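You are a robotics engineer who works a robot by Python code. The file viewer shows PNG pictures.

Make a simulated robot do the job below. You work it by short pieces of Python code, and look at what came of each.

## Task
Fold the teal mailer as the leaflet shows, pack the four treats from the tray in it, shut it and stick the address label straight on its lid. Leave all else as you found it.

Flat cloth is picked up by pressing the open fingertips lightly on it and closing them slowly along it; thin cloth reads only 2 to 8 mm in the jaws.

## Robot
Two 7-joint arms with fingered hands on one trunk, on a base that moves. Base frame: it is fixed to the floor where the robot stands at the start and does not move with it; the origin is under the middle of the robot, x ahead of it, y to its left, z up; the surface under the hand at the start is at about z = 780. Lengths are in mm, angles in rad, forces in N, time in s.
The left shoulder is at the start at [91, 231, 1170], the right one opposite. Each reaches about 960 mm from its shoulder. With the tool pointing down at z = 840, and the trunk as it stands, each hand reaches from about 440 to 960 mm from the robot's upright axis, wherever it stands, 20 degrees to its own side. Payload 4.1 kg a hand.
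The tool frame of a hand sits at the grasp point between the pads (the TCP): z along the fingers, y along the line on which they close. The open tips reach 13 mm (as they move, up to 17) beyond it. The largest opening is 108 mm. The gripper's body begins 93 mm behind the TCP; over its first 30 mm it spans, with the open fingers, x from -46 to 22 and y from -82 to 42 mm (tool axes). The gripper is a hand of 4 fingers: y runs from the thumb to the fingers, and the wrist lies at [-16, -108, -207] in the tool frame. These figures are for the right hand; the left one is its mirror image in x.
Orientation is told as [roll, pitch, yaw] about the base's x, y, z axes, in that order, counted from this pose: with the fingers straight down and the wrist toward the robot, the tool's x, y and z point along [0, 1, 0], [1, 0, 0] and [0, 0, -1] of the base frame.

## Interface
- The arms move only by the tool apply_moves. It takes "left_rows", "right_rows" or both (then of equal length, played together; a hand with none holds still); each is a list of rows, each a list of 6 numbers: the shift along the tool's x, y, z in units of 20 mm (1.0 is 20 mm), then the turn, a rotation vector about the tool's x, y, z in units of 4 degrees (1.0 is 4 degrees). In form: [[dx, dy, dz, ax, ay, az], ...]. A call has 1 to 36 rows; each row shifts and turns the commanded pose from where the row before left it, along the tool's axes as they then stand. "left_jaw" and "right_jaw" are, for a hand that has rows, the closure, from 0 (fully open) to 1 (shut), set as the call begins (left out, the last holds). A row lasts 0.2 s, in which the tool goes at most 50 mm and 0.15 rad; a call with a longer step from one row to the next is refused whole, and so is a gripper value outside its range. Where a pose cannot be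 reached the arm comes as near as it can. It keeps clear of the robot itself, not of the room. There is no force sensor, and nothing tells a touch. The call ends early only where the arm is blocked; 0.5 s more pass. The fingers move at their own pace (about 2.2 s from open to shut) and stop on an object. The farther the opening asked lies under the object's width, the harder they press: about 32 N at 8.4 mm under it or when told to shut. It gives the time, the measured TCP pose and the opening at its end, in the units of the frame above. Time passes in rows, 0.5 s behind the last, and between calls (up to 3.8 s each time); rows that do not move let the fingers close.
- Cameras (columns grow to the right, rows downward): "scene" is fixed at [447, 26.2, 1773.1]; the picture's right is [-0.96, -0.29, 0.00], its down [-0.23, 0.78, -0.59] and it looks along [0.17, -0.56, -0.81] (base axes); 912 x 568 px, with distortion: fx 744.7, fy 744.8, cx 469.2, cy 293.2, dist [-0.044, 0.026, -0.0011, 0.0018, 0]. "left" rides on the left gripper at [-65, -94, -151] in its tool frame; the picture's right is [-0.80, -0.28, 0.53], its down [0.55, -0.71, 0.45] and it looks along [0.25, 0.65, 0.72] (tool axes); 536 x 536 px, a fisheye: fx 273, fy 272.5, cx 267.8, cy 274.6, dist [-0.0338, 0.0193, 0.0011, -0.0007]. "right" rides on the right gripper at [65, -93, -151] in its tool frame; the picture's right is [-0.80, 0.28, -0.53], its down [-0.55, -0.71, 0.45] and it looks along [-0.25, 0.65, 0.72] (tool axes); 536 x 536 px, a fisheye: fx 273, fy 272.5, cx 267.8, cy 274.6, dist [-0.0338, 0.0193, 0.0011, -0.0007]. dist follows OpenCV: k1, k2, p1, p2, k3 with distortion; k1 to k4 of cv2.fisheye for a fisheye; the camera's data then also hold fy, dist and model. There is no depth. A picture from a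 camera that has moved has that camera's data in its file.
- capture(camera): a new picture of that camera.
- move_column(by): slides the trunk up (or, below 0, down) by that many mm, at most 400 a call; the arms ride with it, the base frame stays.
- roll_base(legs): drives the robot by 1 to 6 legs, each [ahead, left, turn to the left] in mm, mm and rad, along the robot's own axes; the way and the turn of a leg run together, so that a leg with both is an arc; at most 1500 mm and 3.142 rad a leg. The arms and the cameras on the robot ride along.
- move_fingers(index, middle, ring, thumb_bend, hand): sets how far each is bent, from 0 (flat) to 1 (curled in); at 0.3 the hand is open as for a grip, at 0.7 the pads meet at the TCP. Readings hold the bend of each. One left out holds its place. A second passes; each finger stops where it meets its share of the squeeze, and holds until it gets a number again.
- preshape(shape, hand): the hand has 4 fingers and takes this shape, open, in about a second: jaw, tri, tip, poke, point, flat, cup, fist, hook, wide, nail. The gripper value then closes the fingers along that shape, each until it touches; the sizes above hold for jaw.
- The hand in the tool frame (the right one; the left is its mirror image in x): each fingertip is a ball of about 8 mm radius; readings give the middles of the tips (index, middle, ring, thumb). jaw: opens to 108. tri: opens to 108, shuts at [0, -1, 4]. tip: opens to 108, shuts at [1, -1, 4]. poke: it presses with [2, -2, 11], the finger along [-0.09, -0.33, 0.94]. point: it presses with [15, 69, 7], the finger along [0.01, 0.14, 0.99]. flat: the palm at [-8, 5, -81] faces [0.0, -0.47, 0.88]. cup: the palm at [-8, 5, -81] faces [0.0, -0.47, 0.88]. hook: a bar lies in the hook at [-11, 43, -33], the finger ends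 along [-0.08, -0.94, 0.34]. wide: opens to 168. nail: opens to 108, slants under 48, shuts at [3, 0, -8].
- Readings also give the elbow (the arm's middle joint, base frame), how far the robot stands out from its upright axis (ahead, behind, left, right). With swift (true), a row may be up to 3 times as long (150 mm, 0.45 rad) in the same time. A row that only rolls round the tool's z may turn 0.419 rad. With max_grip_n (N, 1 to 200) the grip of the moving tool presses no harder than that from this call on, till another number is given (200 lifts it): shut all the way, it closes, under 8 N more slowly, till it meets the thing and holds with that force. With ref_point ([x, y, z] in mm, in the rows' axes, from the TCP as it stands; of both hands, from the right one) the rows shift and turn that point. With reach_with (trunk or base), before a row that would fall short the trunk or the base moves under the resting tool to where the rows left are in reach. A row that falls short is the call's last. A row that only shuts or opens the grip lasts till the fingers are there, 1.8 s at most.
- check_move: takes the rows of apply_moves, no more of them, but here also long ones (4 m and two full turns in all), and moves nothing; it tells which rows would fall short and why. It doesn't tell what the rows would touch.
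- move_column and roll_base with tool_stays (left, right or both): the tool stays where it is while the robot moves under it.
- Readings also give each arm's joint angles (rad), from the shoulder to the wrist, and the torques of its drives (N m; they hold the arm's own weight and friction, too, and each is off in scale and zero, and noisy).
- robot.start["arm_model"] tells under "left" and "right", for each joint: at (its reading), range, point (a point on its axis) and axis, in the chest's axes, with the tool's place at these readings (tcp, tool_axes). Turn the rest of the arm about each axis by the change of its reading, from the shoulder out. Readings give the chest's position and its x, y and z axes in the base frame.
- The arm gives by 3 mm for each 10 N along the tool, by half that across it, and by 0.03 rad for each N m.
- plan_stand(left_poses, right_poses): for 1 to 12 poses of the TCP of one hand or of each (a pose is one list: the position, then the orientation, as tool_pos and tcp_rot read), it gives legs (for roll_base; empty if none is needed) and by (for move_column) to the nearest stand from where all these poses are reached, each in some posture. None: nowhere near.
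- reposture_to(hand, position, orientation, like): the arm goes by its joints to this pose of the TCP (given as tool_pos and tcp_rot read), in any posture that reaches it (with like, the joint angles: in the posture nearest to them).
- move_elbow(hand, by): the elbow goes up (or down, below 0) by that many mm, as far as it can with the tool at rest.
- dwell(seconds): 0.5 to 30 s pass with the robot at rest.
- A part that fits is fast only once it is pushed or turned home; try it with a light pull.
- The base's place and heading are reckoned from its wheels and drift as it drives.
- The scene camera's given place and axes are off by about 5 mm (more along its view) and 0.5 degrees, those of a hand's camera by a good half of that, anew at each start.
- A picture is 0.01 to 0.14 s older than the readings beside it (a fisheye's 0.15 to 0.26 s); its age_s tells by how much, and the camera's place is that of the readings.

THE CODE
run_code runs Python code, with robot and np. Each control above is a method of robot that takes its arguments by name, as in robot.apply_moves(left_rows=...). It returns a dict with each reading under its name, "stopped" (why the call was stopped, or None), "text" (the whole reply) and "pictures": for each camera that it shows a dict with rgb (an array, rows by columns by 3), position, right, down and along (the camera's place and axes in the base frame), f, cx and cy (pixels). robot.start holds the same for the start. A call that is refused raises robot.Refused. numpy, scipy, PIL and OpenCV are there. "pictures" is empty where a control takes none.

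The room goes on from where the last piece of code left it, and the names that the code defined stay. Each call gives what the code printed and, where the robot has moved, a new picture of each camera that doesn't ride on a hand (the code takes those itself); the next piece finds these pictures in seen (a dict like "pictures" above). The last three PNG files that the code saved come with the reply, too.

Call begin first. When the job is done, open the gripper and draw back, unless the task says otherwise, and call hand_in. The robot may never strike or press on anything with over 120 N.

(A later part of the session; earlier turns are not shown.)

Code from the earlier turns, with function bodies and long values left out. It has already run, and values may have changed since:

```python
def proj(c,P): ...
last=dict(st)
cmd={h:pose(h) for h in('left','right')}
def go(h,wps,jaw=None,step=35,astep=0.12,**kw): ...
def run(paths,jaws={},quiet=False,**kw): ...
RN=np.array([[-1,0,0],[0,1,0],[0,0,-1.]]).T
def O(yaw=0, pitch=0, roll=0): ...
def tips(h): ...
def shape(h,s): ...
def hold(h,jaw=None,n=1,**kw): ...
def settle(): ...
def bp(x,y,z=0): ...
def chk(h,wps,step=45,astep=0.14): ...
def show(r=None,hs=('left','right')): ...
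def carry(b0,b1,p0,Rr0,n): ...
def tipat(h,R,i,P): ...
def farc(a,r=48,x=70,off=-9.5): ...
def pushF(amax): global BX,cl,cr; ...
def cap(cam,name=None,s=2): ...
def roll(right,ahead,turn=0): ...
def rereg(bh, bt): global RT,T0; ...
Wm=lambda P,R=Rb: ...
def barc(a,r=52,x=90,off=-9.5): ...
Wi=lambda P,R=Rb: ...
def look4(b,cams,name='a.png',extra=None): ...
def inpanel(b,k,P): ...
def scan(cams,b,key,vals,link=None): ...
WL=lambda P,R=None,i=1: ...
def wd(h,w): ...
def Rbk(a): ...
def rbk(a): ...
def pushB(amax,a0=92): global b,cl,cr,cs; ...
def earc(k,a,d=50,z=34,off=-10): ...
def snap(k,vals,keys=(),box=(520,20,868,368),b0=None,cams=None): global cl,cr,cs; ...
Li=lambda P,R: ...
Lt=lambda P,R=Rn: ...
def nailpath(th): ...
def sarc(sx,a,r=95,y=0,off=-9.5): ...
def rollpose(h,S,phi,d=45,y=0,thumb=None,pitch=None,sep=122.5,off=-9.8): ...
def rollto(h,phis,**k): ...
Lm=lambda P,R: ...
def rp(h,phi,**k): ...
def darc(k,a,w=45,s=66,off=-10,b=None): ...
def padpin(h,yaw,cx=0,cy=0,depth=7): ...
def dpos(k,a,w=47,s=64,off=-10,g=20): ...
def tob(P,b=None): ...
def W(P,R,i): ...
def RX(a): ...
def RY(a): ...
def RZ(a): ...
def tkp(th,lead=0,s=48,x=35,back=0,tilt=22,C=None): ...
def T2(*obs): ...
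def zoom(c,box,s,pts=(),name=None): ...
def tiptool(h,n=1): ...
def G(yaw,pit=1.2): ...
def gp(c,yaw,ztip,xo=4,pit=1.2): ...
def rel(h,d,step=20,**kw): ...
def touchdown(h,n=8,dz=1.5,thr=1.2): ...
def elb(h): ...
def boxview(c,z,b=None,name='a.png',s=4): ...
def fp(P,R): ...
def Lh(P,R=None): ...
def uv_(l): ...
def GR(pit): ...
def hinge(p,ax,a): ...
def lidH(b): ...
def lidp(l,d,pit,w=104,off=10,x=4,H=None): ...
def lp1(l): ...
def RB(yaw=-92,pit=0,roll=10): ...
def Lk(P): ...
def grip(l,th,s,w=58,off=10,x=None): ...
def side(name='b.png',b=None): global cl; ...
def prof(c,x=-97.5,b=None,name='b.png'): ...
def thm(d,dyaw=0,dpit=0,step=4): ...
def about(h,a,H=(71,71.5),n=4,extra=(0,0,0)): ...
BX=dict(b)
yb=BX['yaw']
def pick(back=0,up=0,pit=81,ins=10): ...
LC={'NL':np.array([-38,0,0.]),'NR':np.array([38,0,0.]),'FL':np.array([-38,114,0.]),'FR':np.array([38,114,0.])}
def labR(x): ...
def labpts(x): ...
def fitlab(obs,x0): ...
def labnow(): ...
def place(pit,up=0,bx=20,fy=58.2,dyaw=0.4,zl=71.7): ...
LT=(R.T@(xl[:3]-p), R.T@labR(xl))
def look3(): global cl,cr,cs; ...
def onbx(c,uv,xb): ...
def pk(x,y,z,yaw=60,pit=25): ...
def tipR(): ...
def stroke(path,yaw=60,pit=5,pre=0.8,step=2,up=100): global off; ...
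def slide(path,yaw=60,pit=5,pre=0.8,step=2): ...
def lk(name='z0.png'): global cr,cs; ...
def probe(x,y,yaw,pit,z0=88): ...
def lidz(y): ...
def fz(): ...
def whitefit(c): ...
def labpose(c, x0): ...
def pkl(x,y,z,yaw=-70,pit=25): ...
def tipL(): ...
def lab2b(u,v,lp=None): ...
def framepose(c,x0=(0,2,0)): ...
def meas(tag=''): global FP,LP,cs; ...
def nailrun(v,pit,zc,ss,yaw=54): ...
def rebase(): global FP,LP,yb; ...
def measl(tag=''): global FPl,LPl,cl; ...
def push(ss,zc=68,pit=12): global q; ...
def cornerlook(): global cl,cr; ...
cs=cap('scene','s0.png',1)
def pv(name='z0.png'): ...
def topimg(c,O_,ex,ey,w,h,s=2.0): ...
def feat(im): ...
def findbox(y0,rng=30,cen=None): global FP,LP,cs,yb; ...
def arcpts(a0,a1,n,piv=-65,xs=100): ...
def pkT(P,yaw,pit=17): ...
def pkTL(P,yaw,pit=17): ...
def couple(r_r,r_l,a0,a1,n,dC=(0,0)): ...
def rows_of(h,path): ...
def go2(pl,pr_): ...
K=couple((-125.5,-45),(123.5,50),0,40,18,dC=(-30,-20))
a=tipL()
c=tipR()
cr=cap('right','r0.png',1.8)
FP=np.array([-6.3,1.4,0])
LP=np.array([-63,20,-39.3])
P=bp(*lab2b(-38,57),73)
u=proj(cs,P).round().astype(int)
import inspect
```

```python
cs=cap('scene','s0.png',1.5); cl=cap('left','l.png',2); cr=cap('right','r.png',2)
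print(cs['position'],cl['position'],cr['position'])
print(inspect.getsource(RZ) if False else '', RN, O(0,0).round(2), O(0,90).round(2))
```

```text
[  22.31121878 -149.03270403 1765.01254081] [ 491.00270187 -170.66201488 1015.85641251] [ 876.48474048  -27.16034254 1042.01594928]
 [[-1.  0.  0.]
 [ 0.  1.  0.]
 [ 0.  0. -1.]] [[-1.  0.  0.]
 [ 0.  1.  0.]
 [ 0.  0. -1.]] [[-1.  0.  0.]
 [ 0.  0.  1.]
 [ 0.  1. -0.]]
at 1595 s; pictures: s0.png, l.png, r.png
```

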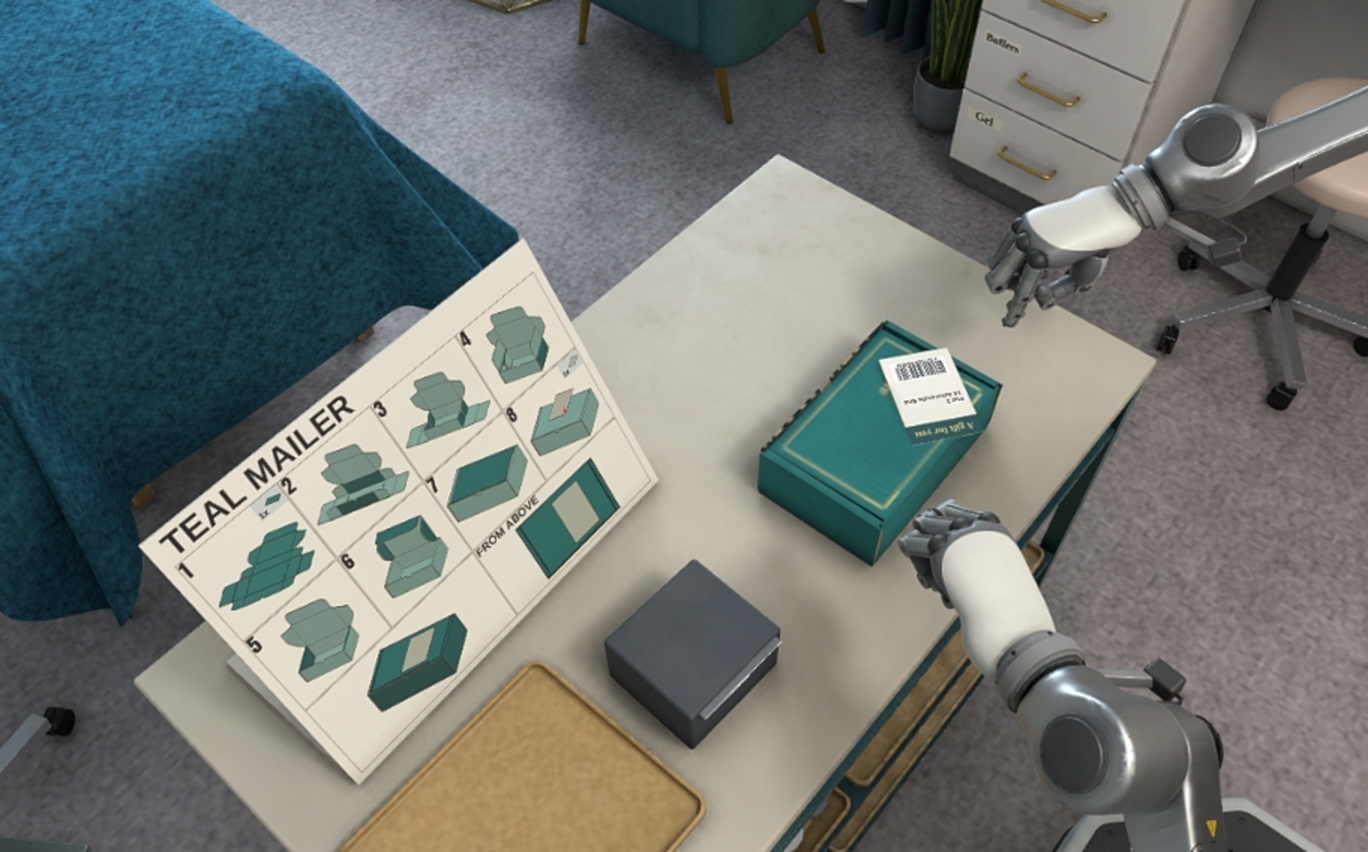

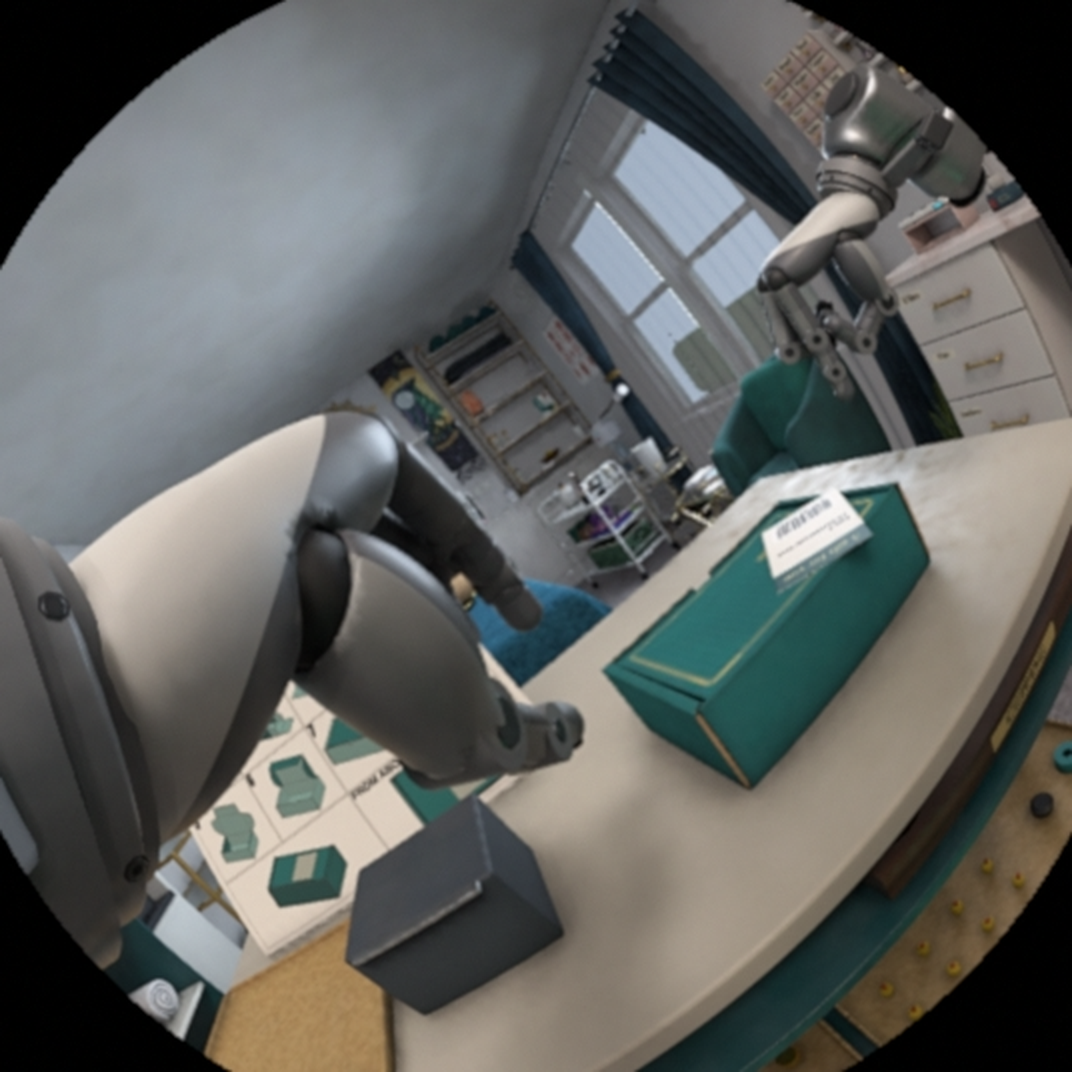

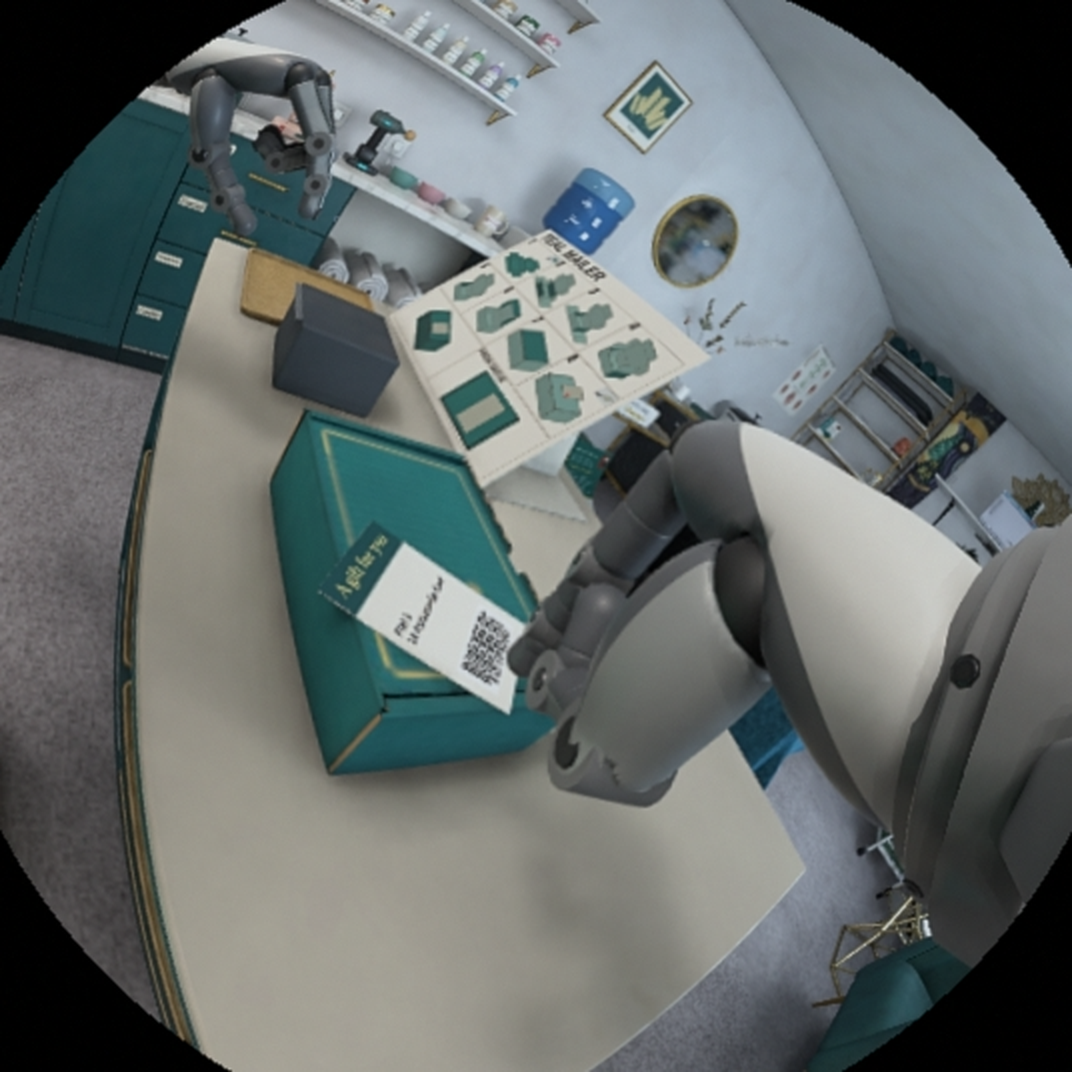

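```python
print(tiptool('left').round(1))
CN=np.array([717.0,73.5,855.0])
def cpk(back=0,up=0,yaw=-15,pit=83,ins=8.5,dx=0):
    R=O(yaw,pit); P=CN+np.array([dx,ins,up])-RZ(yaw)@np.array([0,back,0])
    return P-R@np.array([-2,-1.85,4.0]),R
w=[(np.array([600,0,930.]),O(-20,60)),cpk(60,25),cpk(35,0)]
r=chk('left',w+[cpk(0,0),cpk(0,60)])
```

```text
[[ -0.3  23.7   4.8]
 [  9.   -3.8 -51.3]
 [ 26.   -7.8 -59.2]
 [  1.6 -23.8   2.5]]
10 every row is in reach
left fingertips at the last pose, as now bent (base frame): [[381.0, -706.0, 940.0], [340.0, -662.0, 919.0], [344.0, -642.0, 918.0], [376.0, -699.0, 893.0]]
at 1595 s; pictures: scene
```

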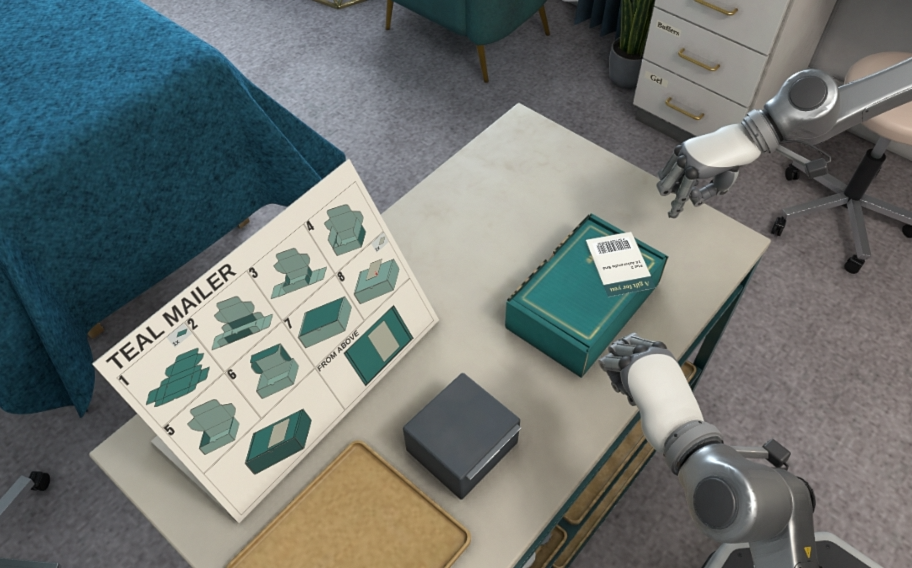

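```python
go('left',w[:2],step=25,astep=0.08); go('left',w[2:],step=10,jaw=0.78); settle()
print(tips('left').round(1), tiptool('left').round(1))
cl=cap('left'); cr=cap('right'); cs=cap('scene')
pts=[CN]+list(tips('left')[[0,3]])
def vz(c,P,r,s,pts=(),name=None):
    u,v=np.ravel(proj(c,np.array(P,float))).round().astype(int)
    return zoom(c,(u-r,v-r,u+r,v+r),s,pts,name)
vz(cl,CN,90,5,pts,'a.png'); vz(cr,CN,75,6,pts,'b.png'); vz(cs,CN,75,6,pts,'c.png')
```

```text
left: pos [697.7  21.6 882.8] err [-0.9  0.6  0.5] [0.2 0.  0.1] w 30.6 q [ 0.31  0.18 -1.18  1.14 -2.04 -1.26  2.39]
left: pos [705.3  45.  857.6] err [ 0.2 -0.1  0.3] [-0.   0.1  0.2] w 22.2 q [ 0.35  0.11 -1.17  0.96 -2.05 -1.3   2.49]
[[707.9  51.4 875.3]
 [683.4  -2.7 860.3]
 [663.5  -7.  857.1]
 [704.2  45.9 837.5]] [[ -0.9  18.5   4.9]
 [  9.   -3.8 -51.3]
 [ 27.1  -8.1 -60.1]
 [  1.2 -19.8   3.4]]
at 1601 s; pictures: scene, a.png, b.png, c.png
```

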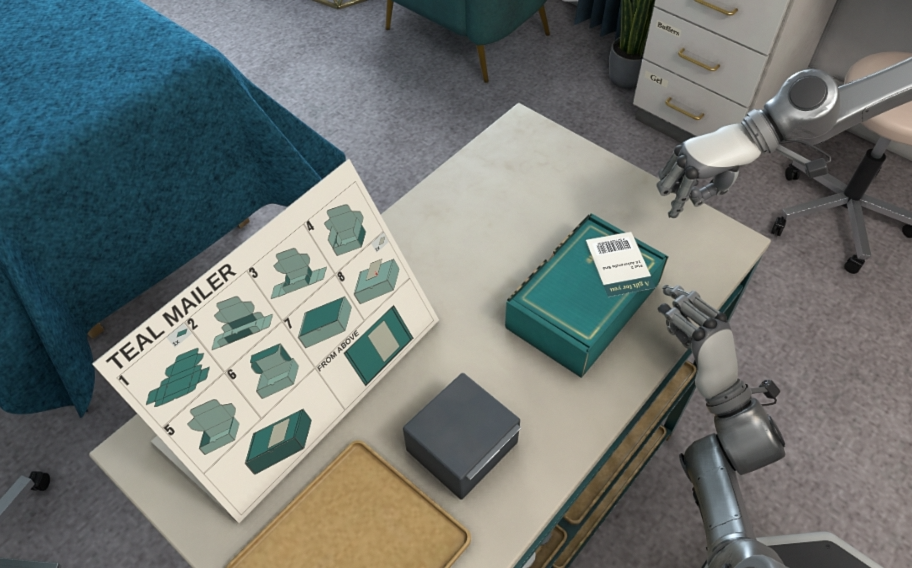

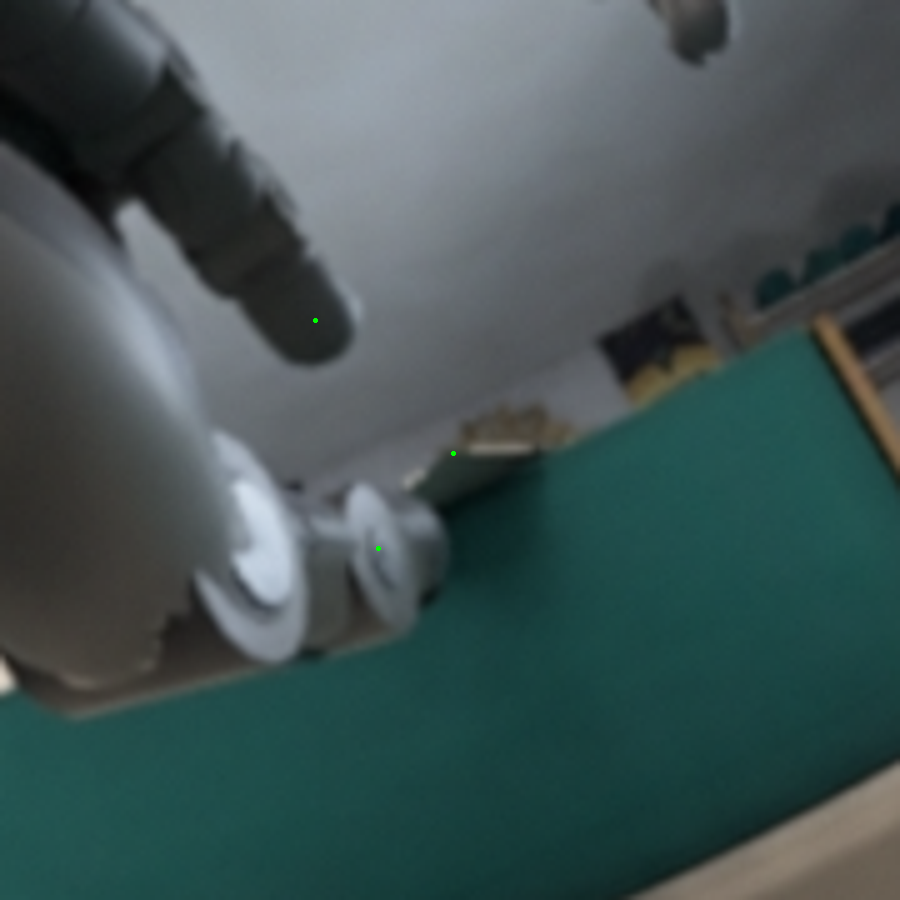

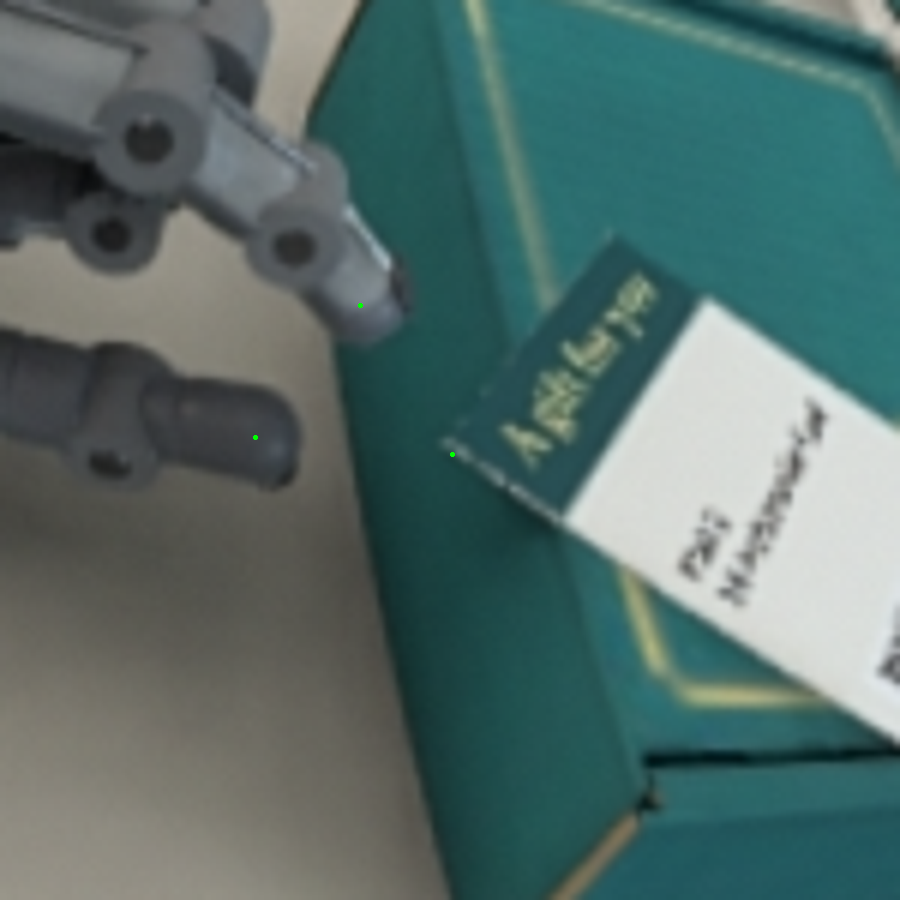

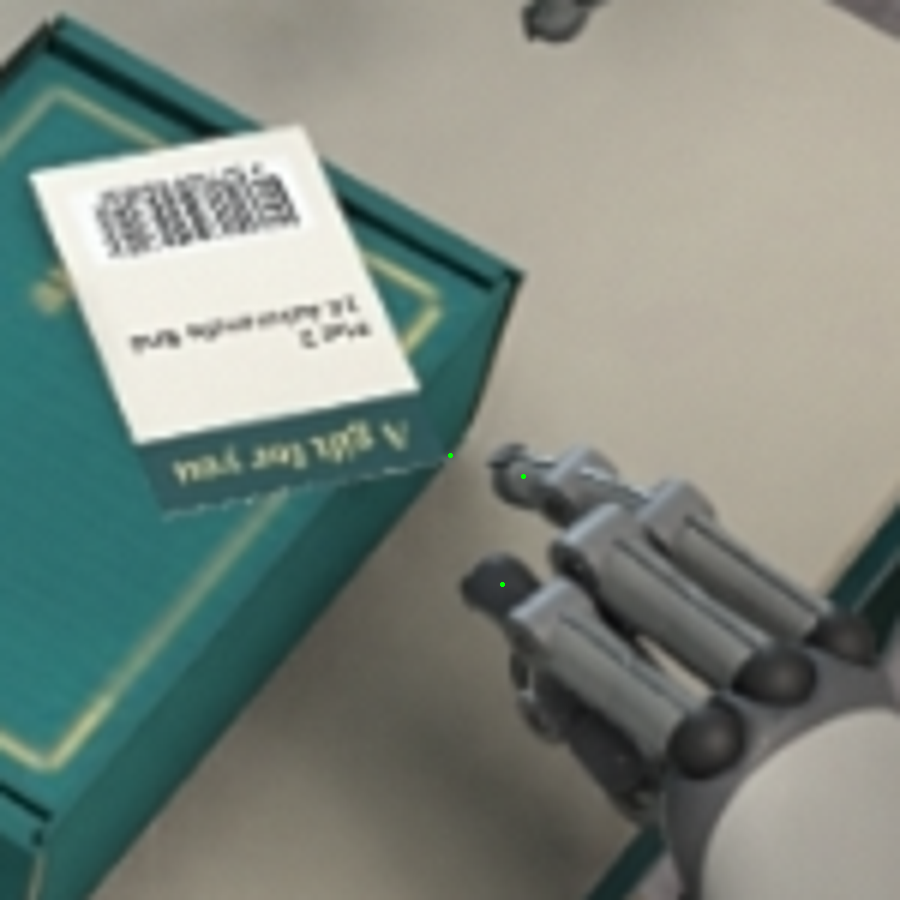

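```python
print([j['range'] for j in robot.start['arm_model']['left']['joints']] if isinstance(robot.start['arm_model']['left'],dict) and 'joints' in robot.start['arm_model']['left'] else robot.start['arm_model']['left'])
CN=np.array([716.0,73.0,855.0])
go('left',[cpk(12,0)],step=8,quiet=True); go('left',[cpk(0,0,ins=8.5)],step=3); settle()
print(tips('left').round(1), tiptool('left').round(1))
cl=cap('left'); cr=cap('right'); cs=cap('scene')
pts=[CN]+list(tips('left')[[0,3]])
vz(cl,CN,60,7,pts,'a.png'); vz(cr,CN,55,8,pts,'b.png'); vz(cs,CN,55,8,pts,'c.png')
```

```text
{'at': [1.78687, 0.4016, -1.44304, 1.36258, -1.94831, 1.32401, -1.73049], 'range': [[-1.15192, 2.96706], [-0.40143, 2.56563], [-2.56563, 2.56563], [0.03491, 2.51327], [-2.86234, 2.86234], [-2.00713, 2.00713], [-3.00197, 3.00197]], 'point': [[66.4, 168.0, 0.2], [87.5, 233.9, 25.3], [199.1, 237.8, 52.5], [461.6, 215.9, 111.2], [519.7, 122.2, 109.2], [529.2, -103.2, 48.3], [562.6, -103.4, 4.5]], 'axis': [[0.0009, -0.9559, -0.2935], [-0.2173, -0.2867, 0.9331], [-0.971, -0.0344, -0.2367], [0.2282, 0.1625, -0.96], [-0.2707, 0.9577, 0.0977], [0.7853, 0.161, 0.5979], [-0.6061, 0.0026, 0.7954]], 'slides': [False, False, False, False, False, False, False], 'tcp': [638.6, -120.1, -158.0], 'tool_axes': [[0.0, 1.0, -0.0033], [1.0, 0.0, 0.0054], [0.0054, -0.0033, -1.0]]}
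left: pos [711.6  77.1 857.6] err [-1.5 -1.3  0.3] [-0.1  0.1 -0. ] w 22.2 q [ 0.41  0.08 -1.15  0.86 -2.04 -1.28  2.54]
[[714.6  84.2 875.3]
 [689.8  30.3 860.2]
 [669.9  26.  857.1]
 [710.9  78.8 837.5]] [[ -0.9  18.5   4.9]
 [  9.   -3.8 -51.3]
 [ 27.1  -8.1 -60.1]
 [  1.2 -19.8   3.4]]
at 1603 s; pictures: scene, a.png, b.png, c.png
```

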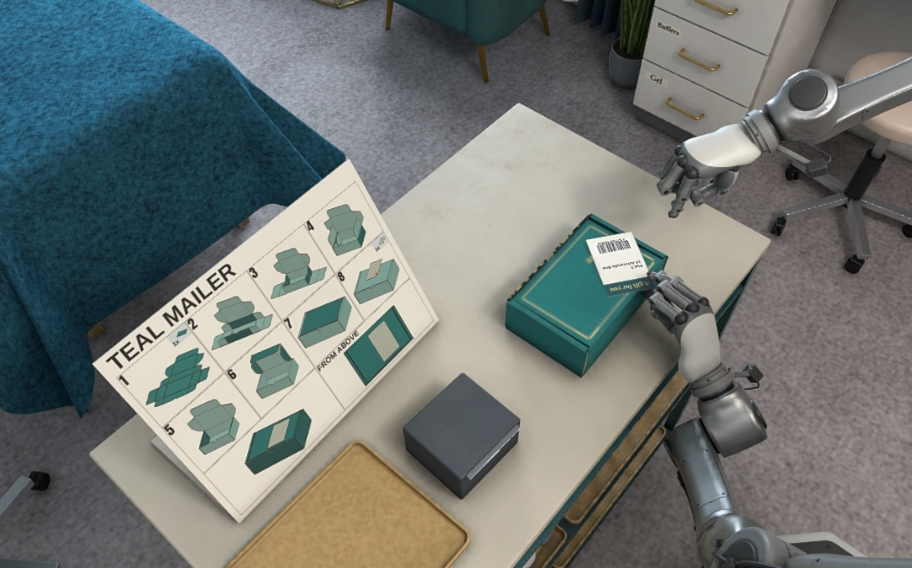

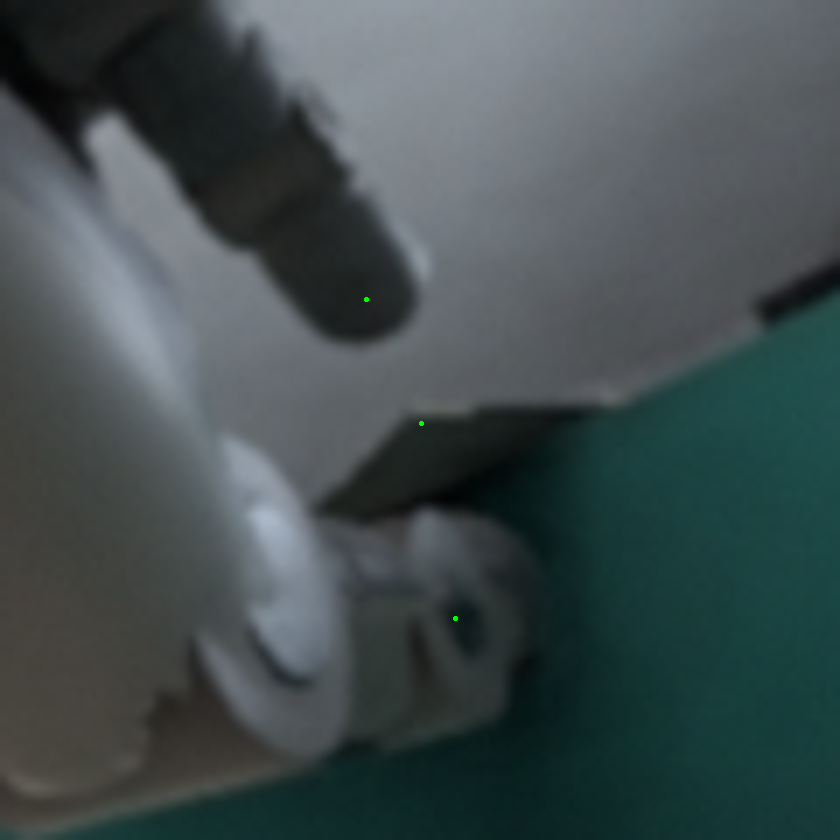

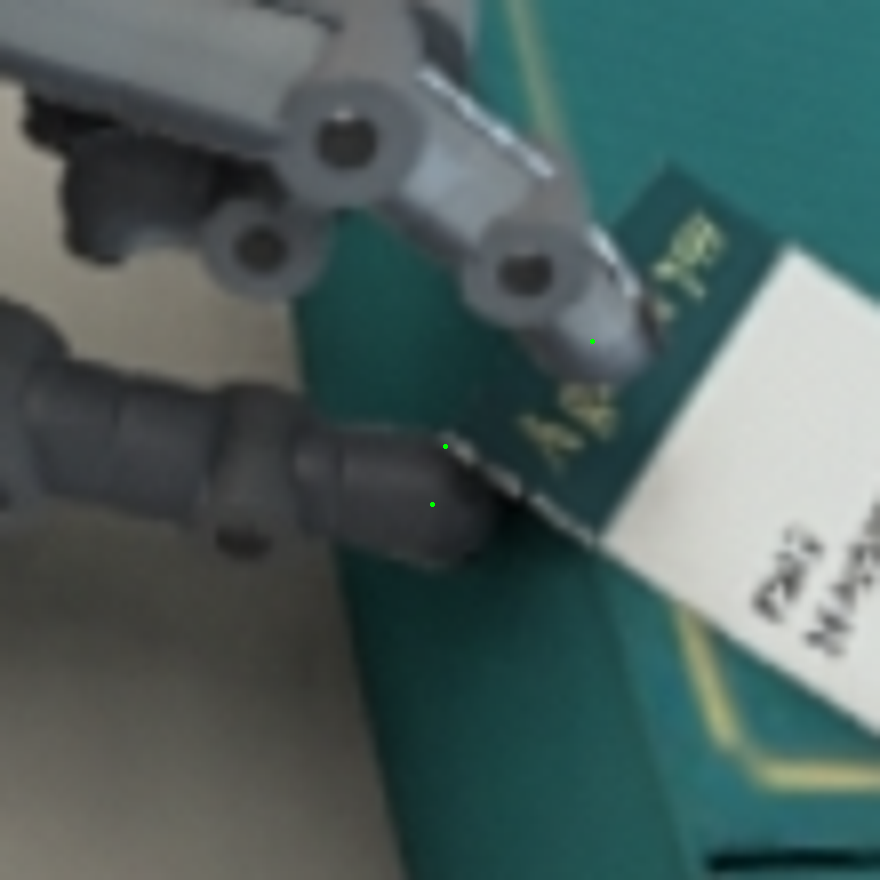

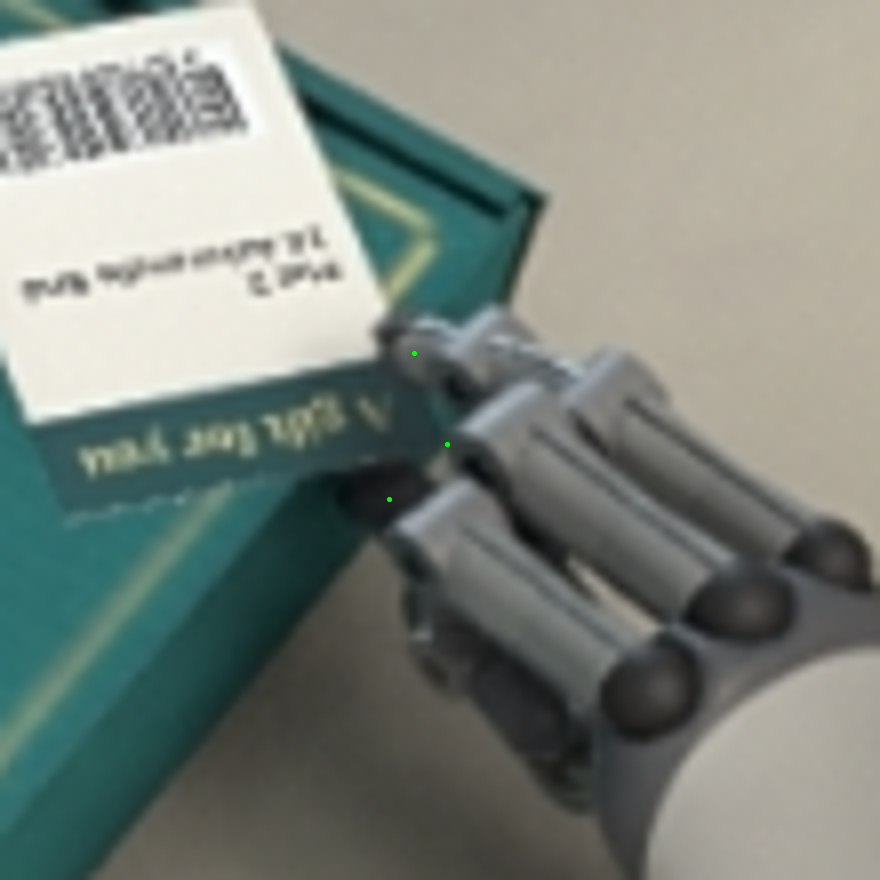

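```python
p,R=cmd['left']; go('left',[(p+np.array([0,2.5,0.5]),R)],step=2); settle()
hold('left',0.9,3,max_grip_n=8); settle(); print(tips('left').round(1),last['left_grip_width'])
hold('left',1.0,6,max_grip_n=8); settle(); show()
print(tips('left').round(1), tiptool('left').round(1))
cl=cap('left'); cr=cap('right'); cs=cap('scene')
pts=[CN]+list(tips('left')[[0,3]])
vz(cl,CN,60,7,pts,'a.png'); vz(cr,CN,110,4,pts,'b.png'); vz(cs,CN,75,6,pts,'c.png')
```

```text
left: pos [712.2  79.8 858.2] err [-0.9 -1.1  0.4] [-0.1  0.1  0.1] w 22.2 q [ 0.42  0.07 -1.15  0.85 -2.04 -1.28  2.55]
[[714.7  86.1 870.8]
 [690.3  32.5 860.7]
 [670.4  28.2 857.6]
 [712.6  80.9 843.6]] 9.4
left: pos [712.1  79.9 858.2] err [-1.  -1.   0.4] [-0.1  0.1  0.2] w 0.0 q [ 0.42  0.07 -1.15  0.85 -2.04 -1.29  2.55]
right: pos [800.6 110.3 928.7] err [-1.9 -1.6 -3.8] [ 0.2 -0.2 -0.2] w 0.1 q [ 0.82  1.17 -1.37  1.7  -0.66  0.15  1.82]
[[716.1  83.2 861.5]
 [686.4  21.7 863.8]
 [667.2  18.2 863.3]
 [713.5  80.9 850.5]] [[ -3.    3.8   3.8]
 [ 10.   -2.2 -63. ]
 [ 27.6  -3.8 -71.2]
 [ -1.1  -7.5   2.3]]
at 1609 s; pictures: scene, a.png, b.png, c.png
```

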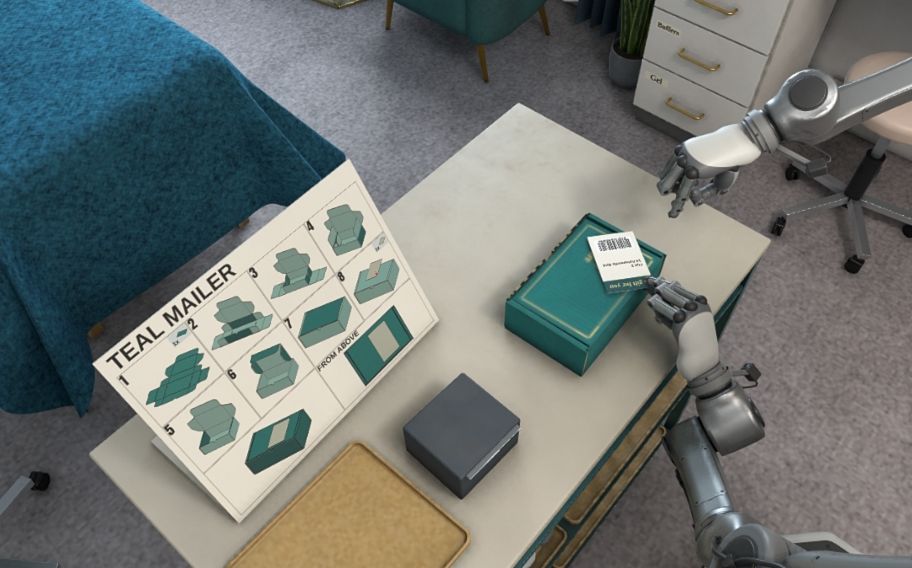

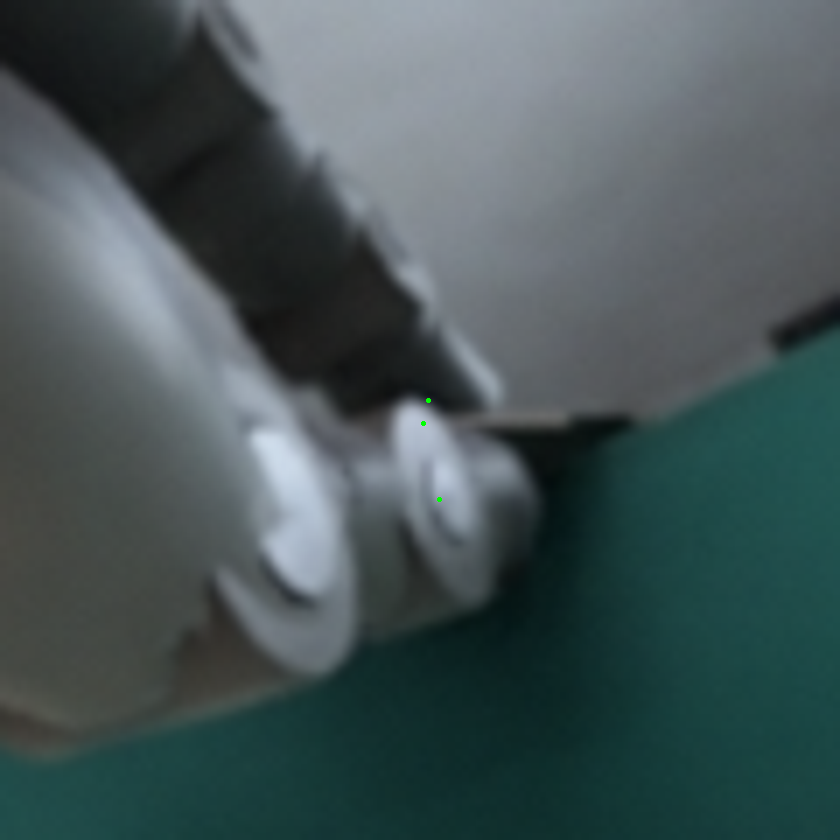

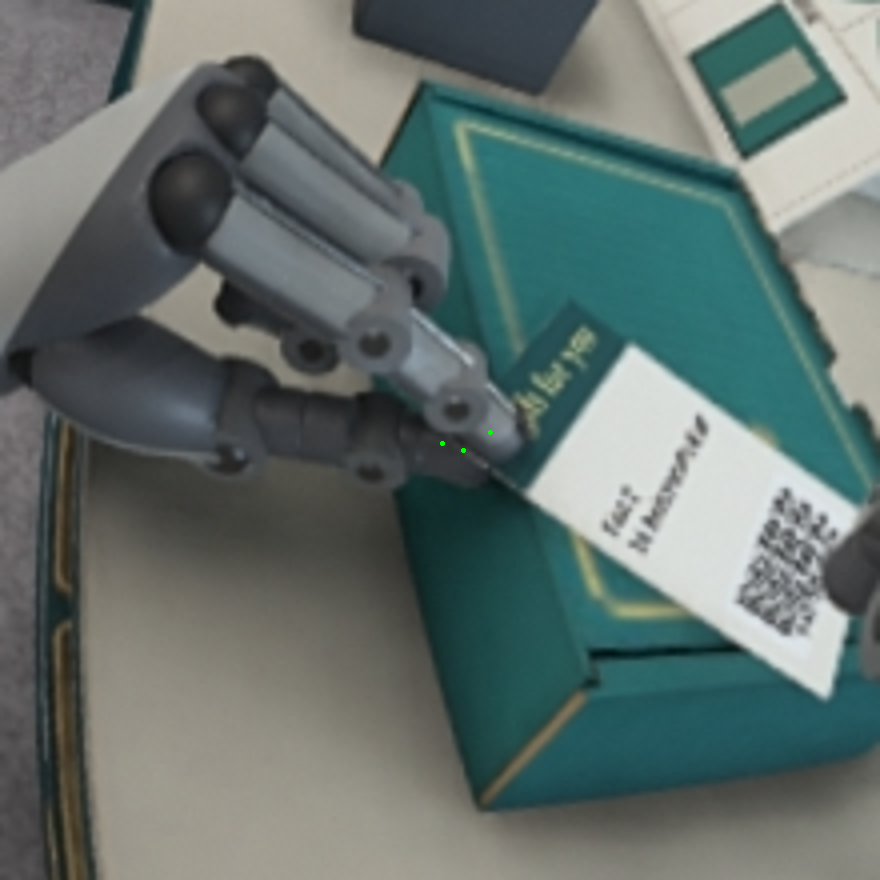

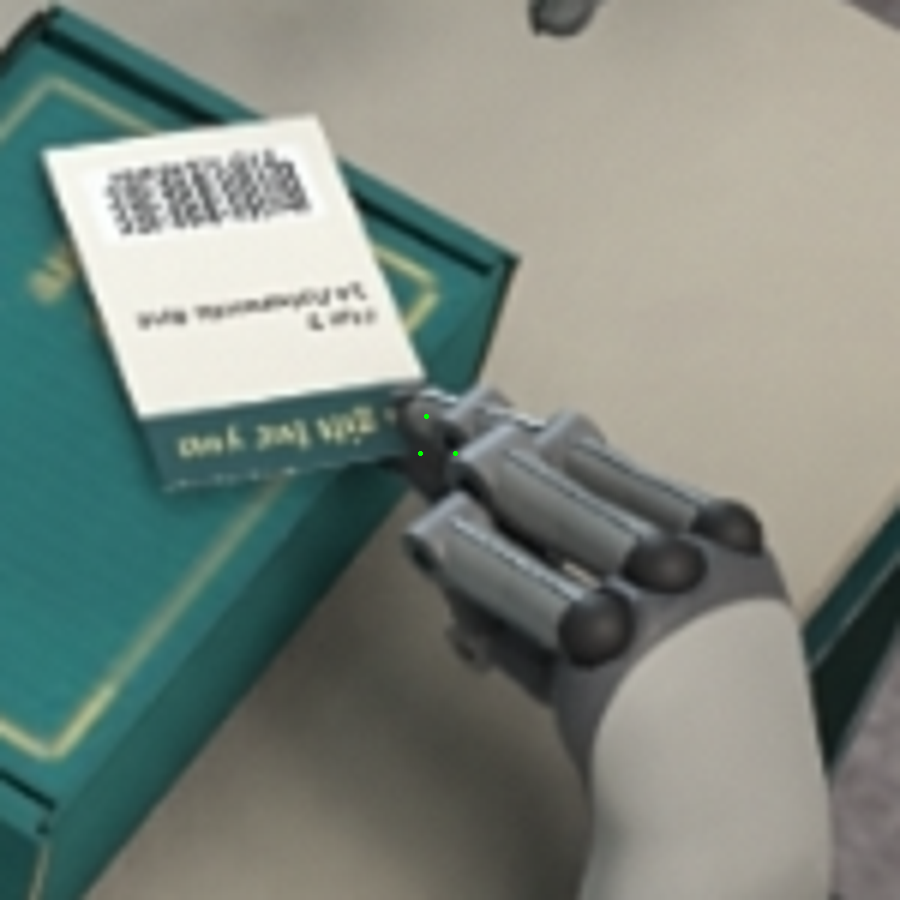

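```python
p,R=cmd['left']; go('left',[(p+np.array([0,-1,25]),R)],step=4); settle()
print(tiptool('left').round(1))
cl=cap('left'); cr=cap('right'); cs=cap('scene')
P=tips('left')[0]+np.array([0,50,0])
vz(cl,P,130,3,(),'a.png'); vz(cr,P,140,3,(),'b.png'); vz(cs,P,75,6,(),'c.png')
```

```text
left: pos [711.6  79.5 882.6] err [-1.5 -0.4 -0.2] [-0.2  0.2  0.1] w 0.0 q [ 0.41  0.11 -1.14  0.98 -2.01 -1.24  2.47]
[[ -3.    3.8   3.8]
 [ 10.   -2.2 -63. ]
 [ 27.6  -3.8 -71.2]
 [ -1.1  -7.5   2.3]]
at 1611 s; pictures: scene, a.png, b.png, c.png
```

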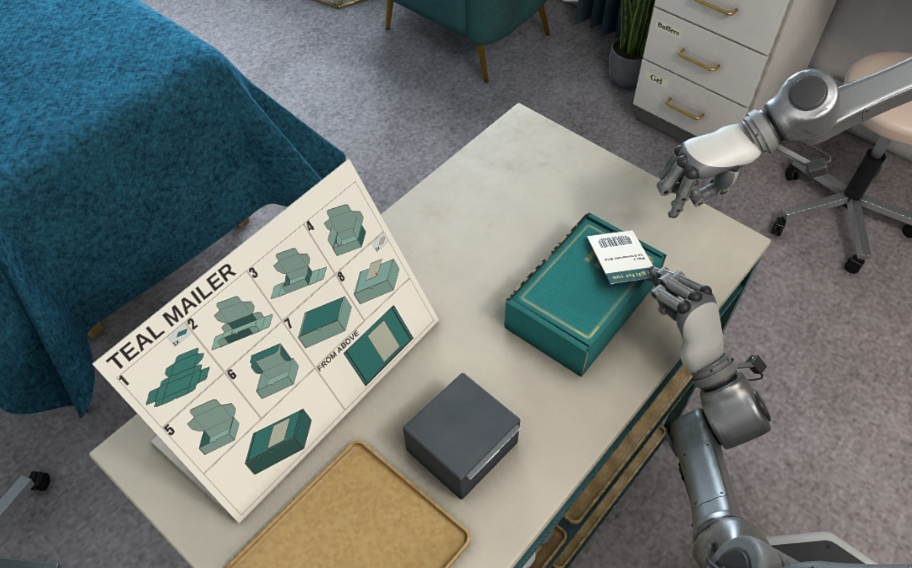

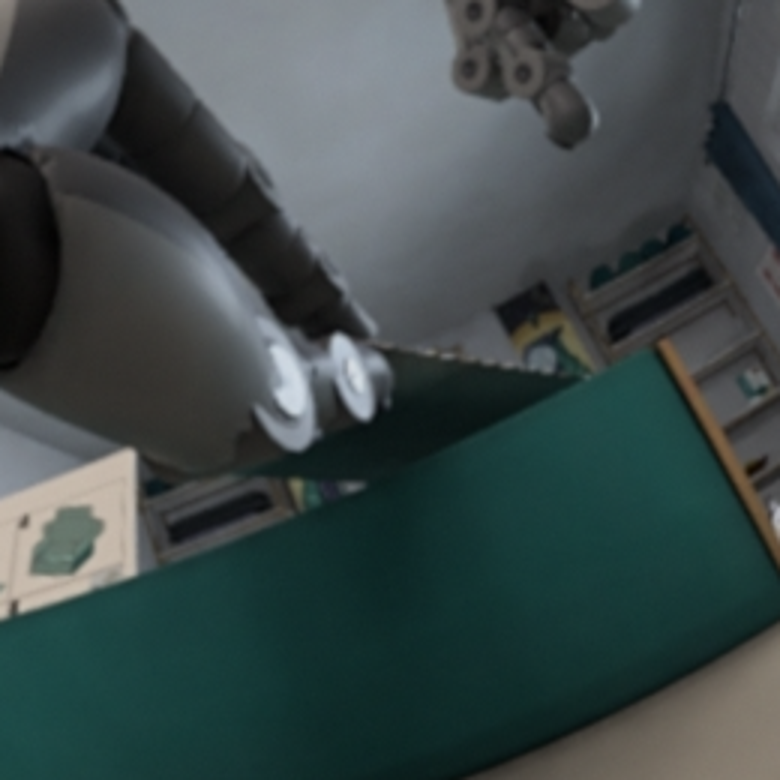

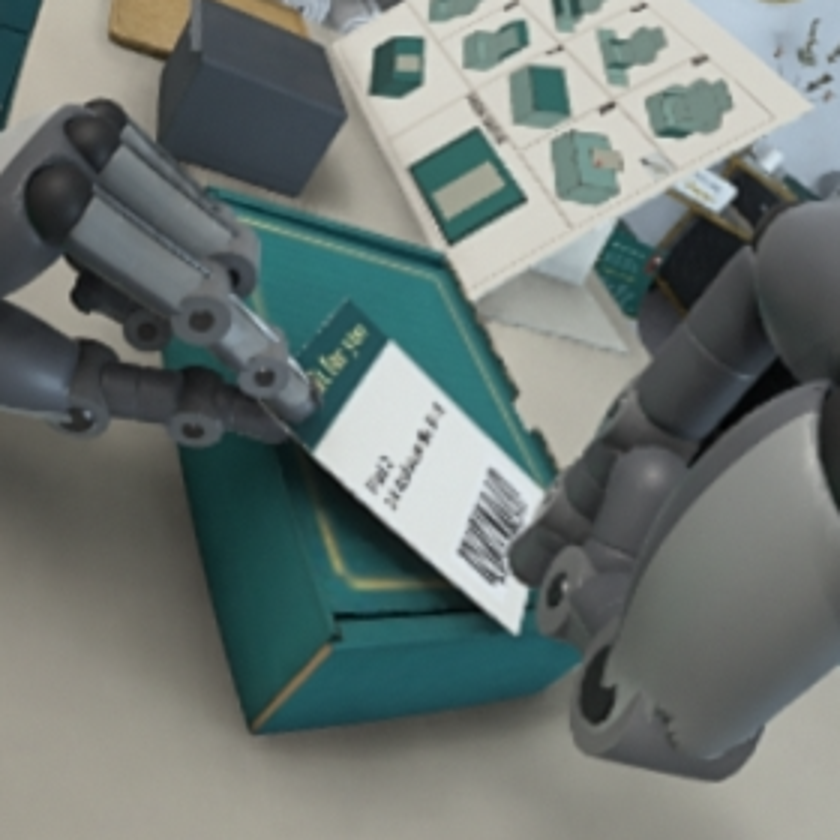

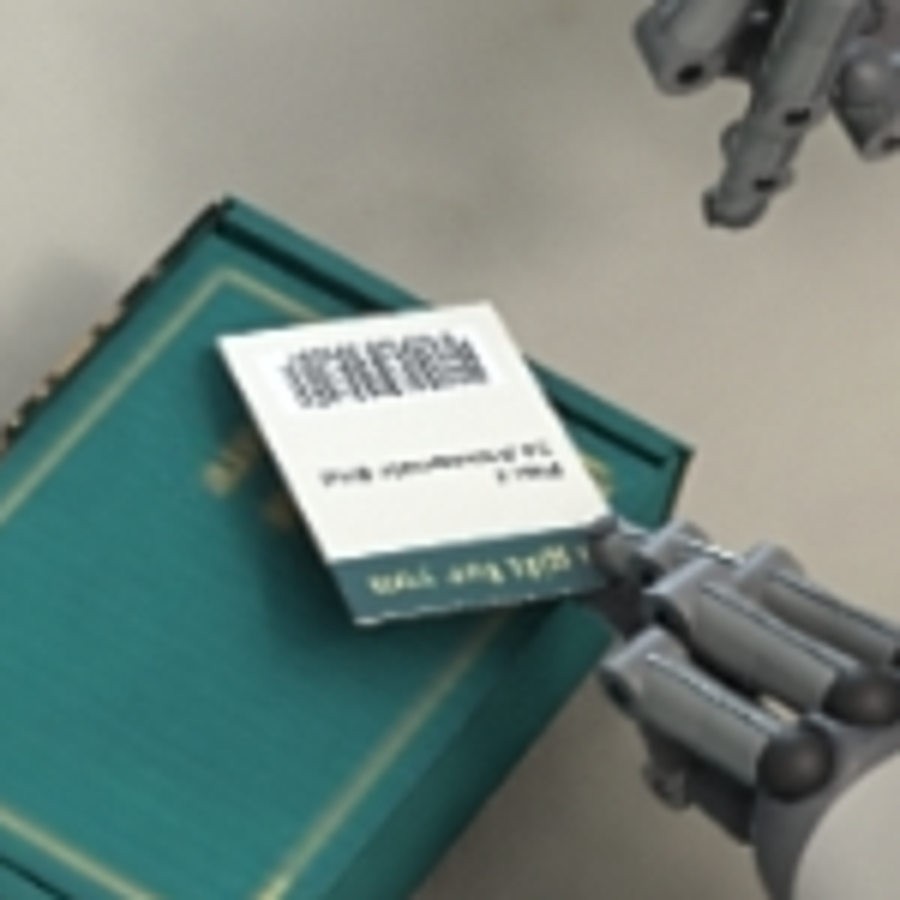

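```python
go('right',[pkT(np.array([860,110,975.]),55,20)],step=20,quiet=True)
p,R=cmd['left']; go('left',[(p+np.array([0,0,30]),R)],step=4); settle()
print(tiptool('left').round(1))
cl=cap('left'); cr=cap('right'); cs=cap('scene')
P=tips('left')[0]+np.array([0,50,-10])
vz(cl,P,130,3,(),'a.png'); vz(cr,P,110,4,(),'b.png'); vz(cs,P,75,6,(),'c.png')
print([np.ravel(proj(c,P)).round() for c in (cl,cr,cs)])
```

```text
left: pos [712.2  78.8 912.6] err [-0.9 -1.1 -0.2] [-0.   0.2  0.2] w 0.0 q [ 0.41  0.15 -1.13  1.11 -1.98 -1.18  2.39]
[[ -3.4   5.5   3.8]
 [ 10.   -2.2 -63. ]
 [ 27.6  -3.8 -71.2]
 [ -1.3  -7.1   2.7]]
[array([294., 352.]), array([201., 259.]), array([629., 245.])]
at 1615 s; pictures: scene, a.png, b.png, c.png
```

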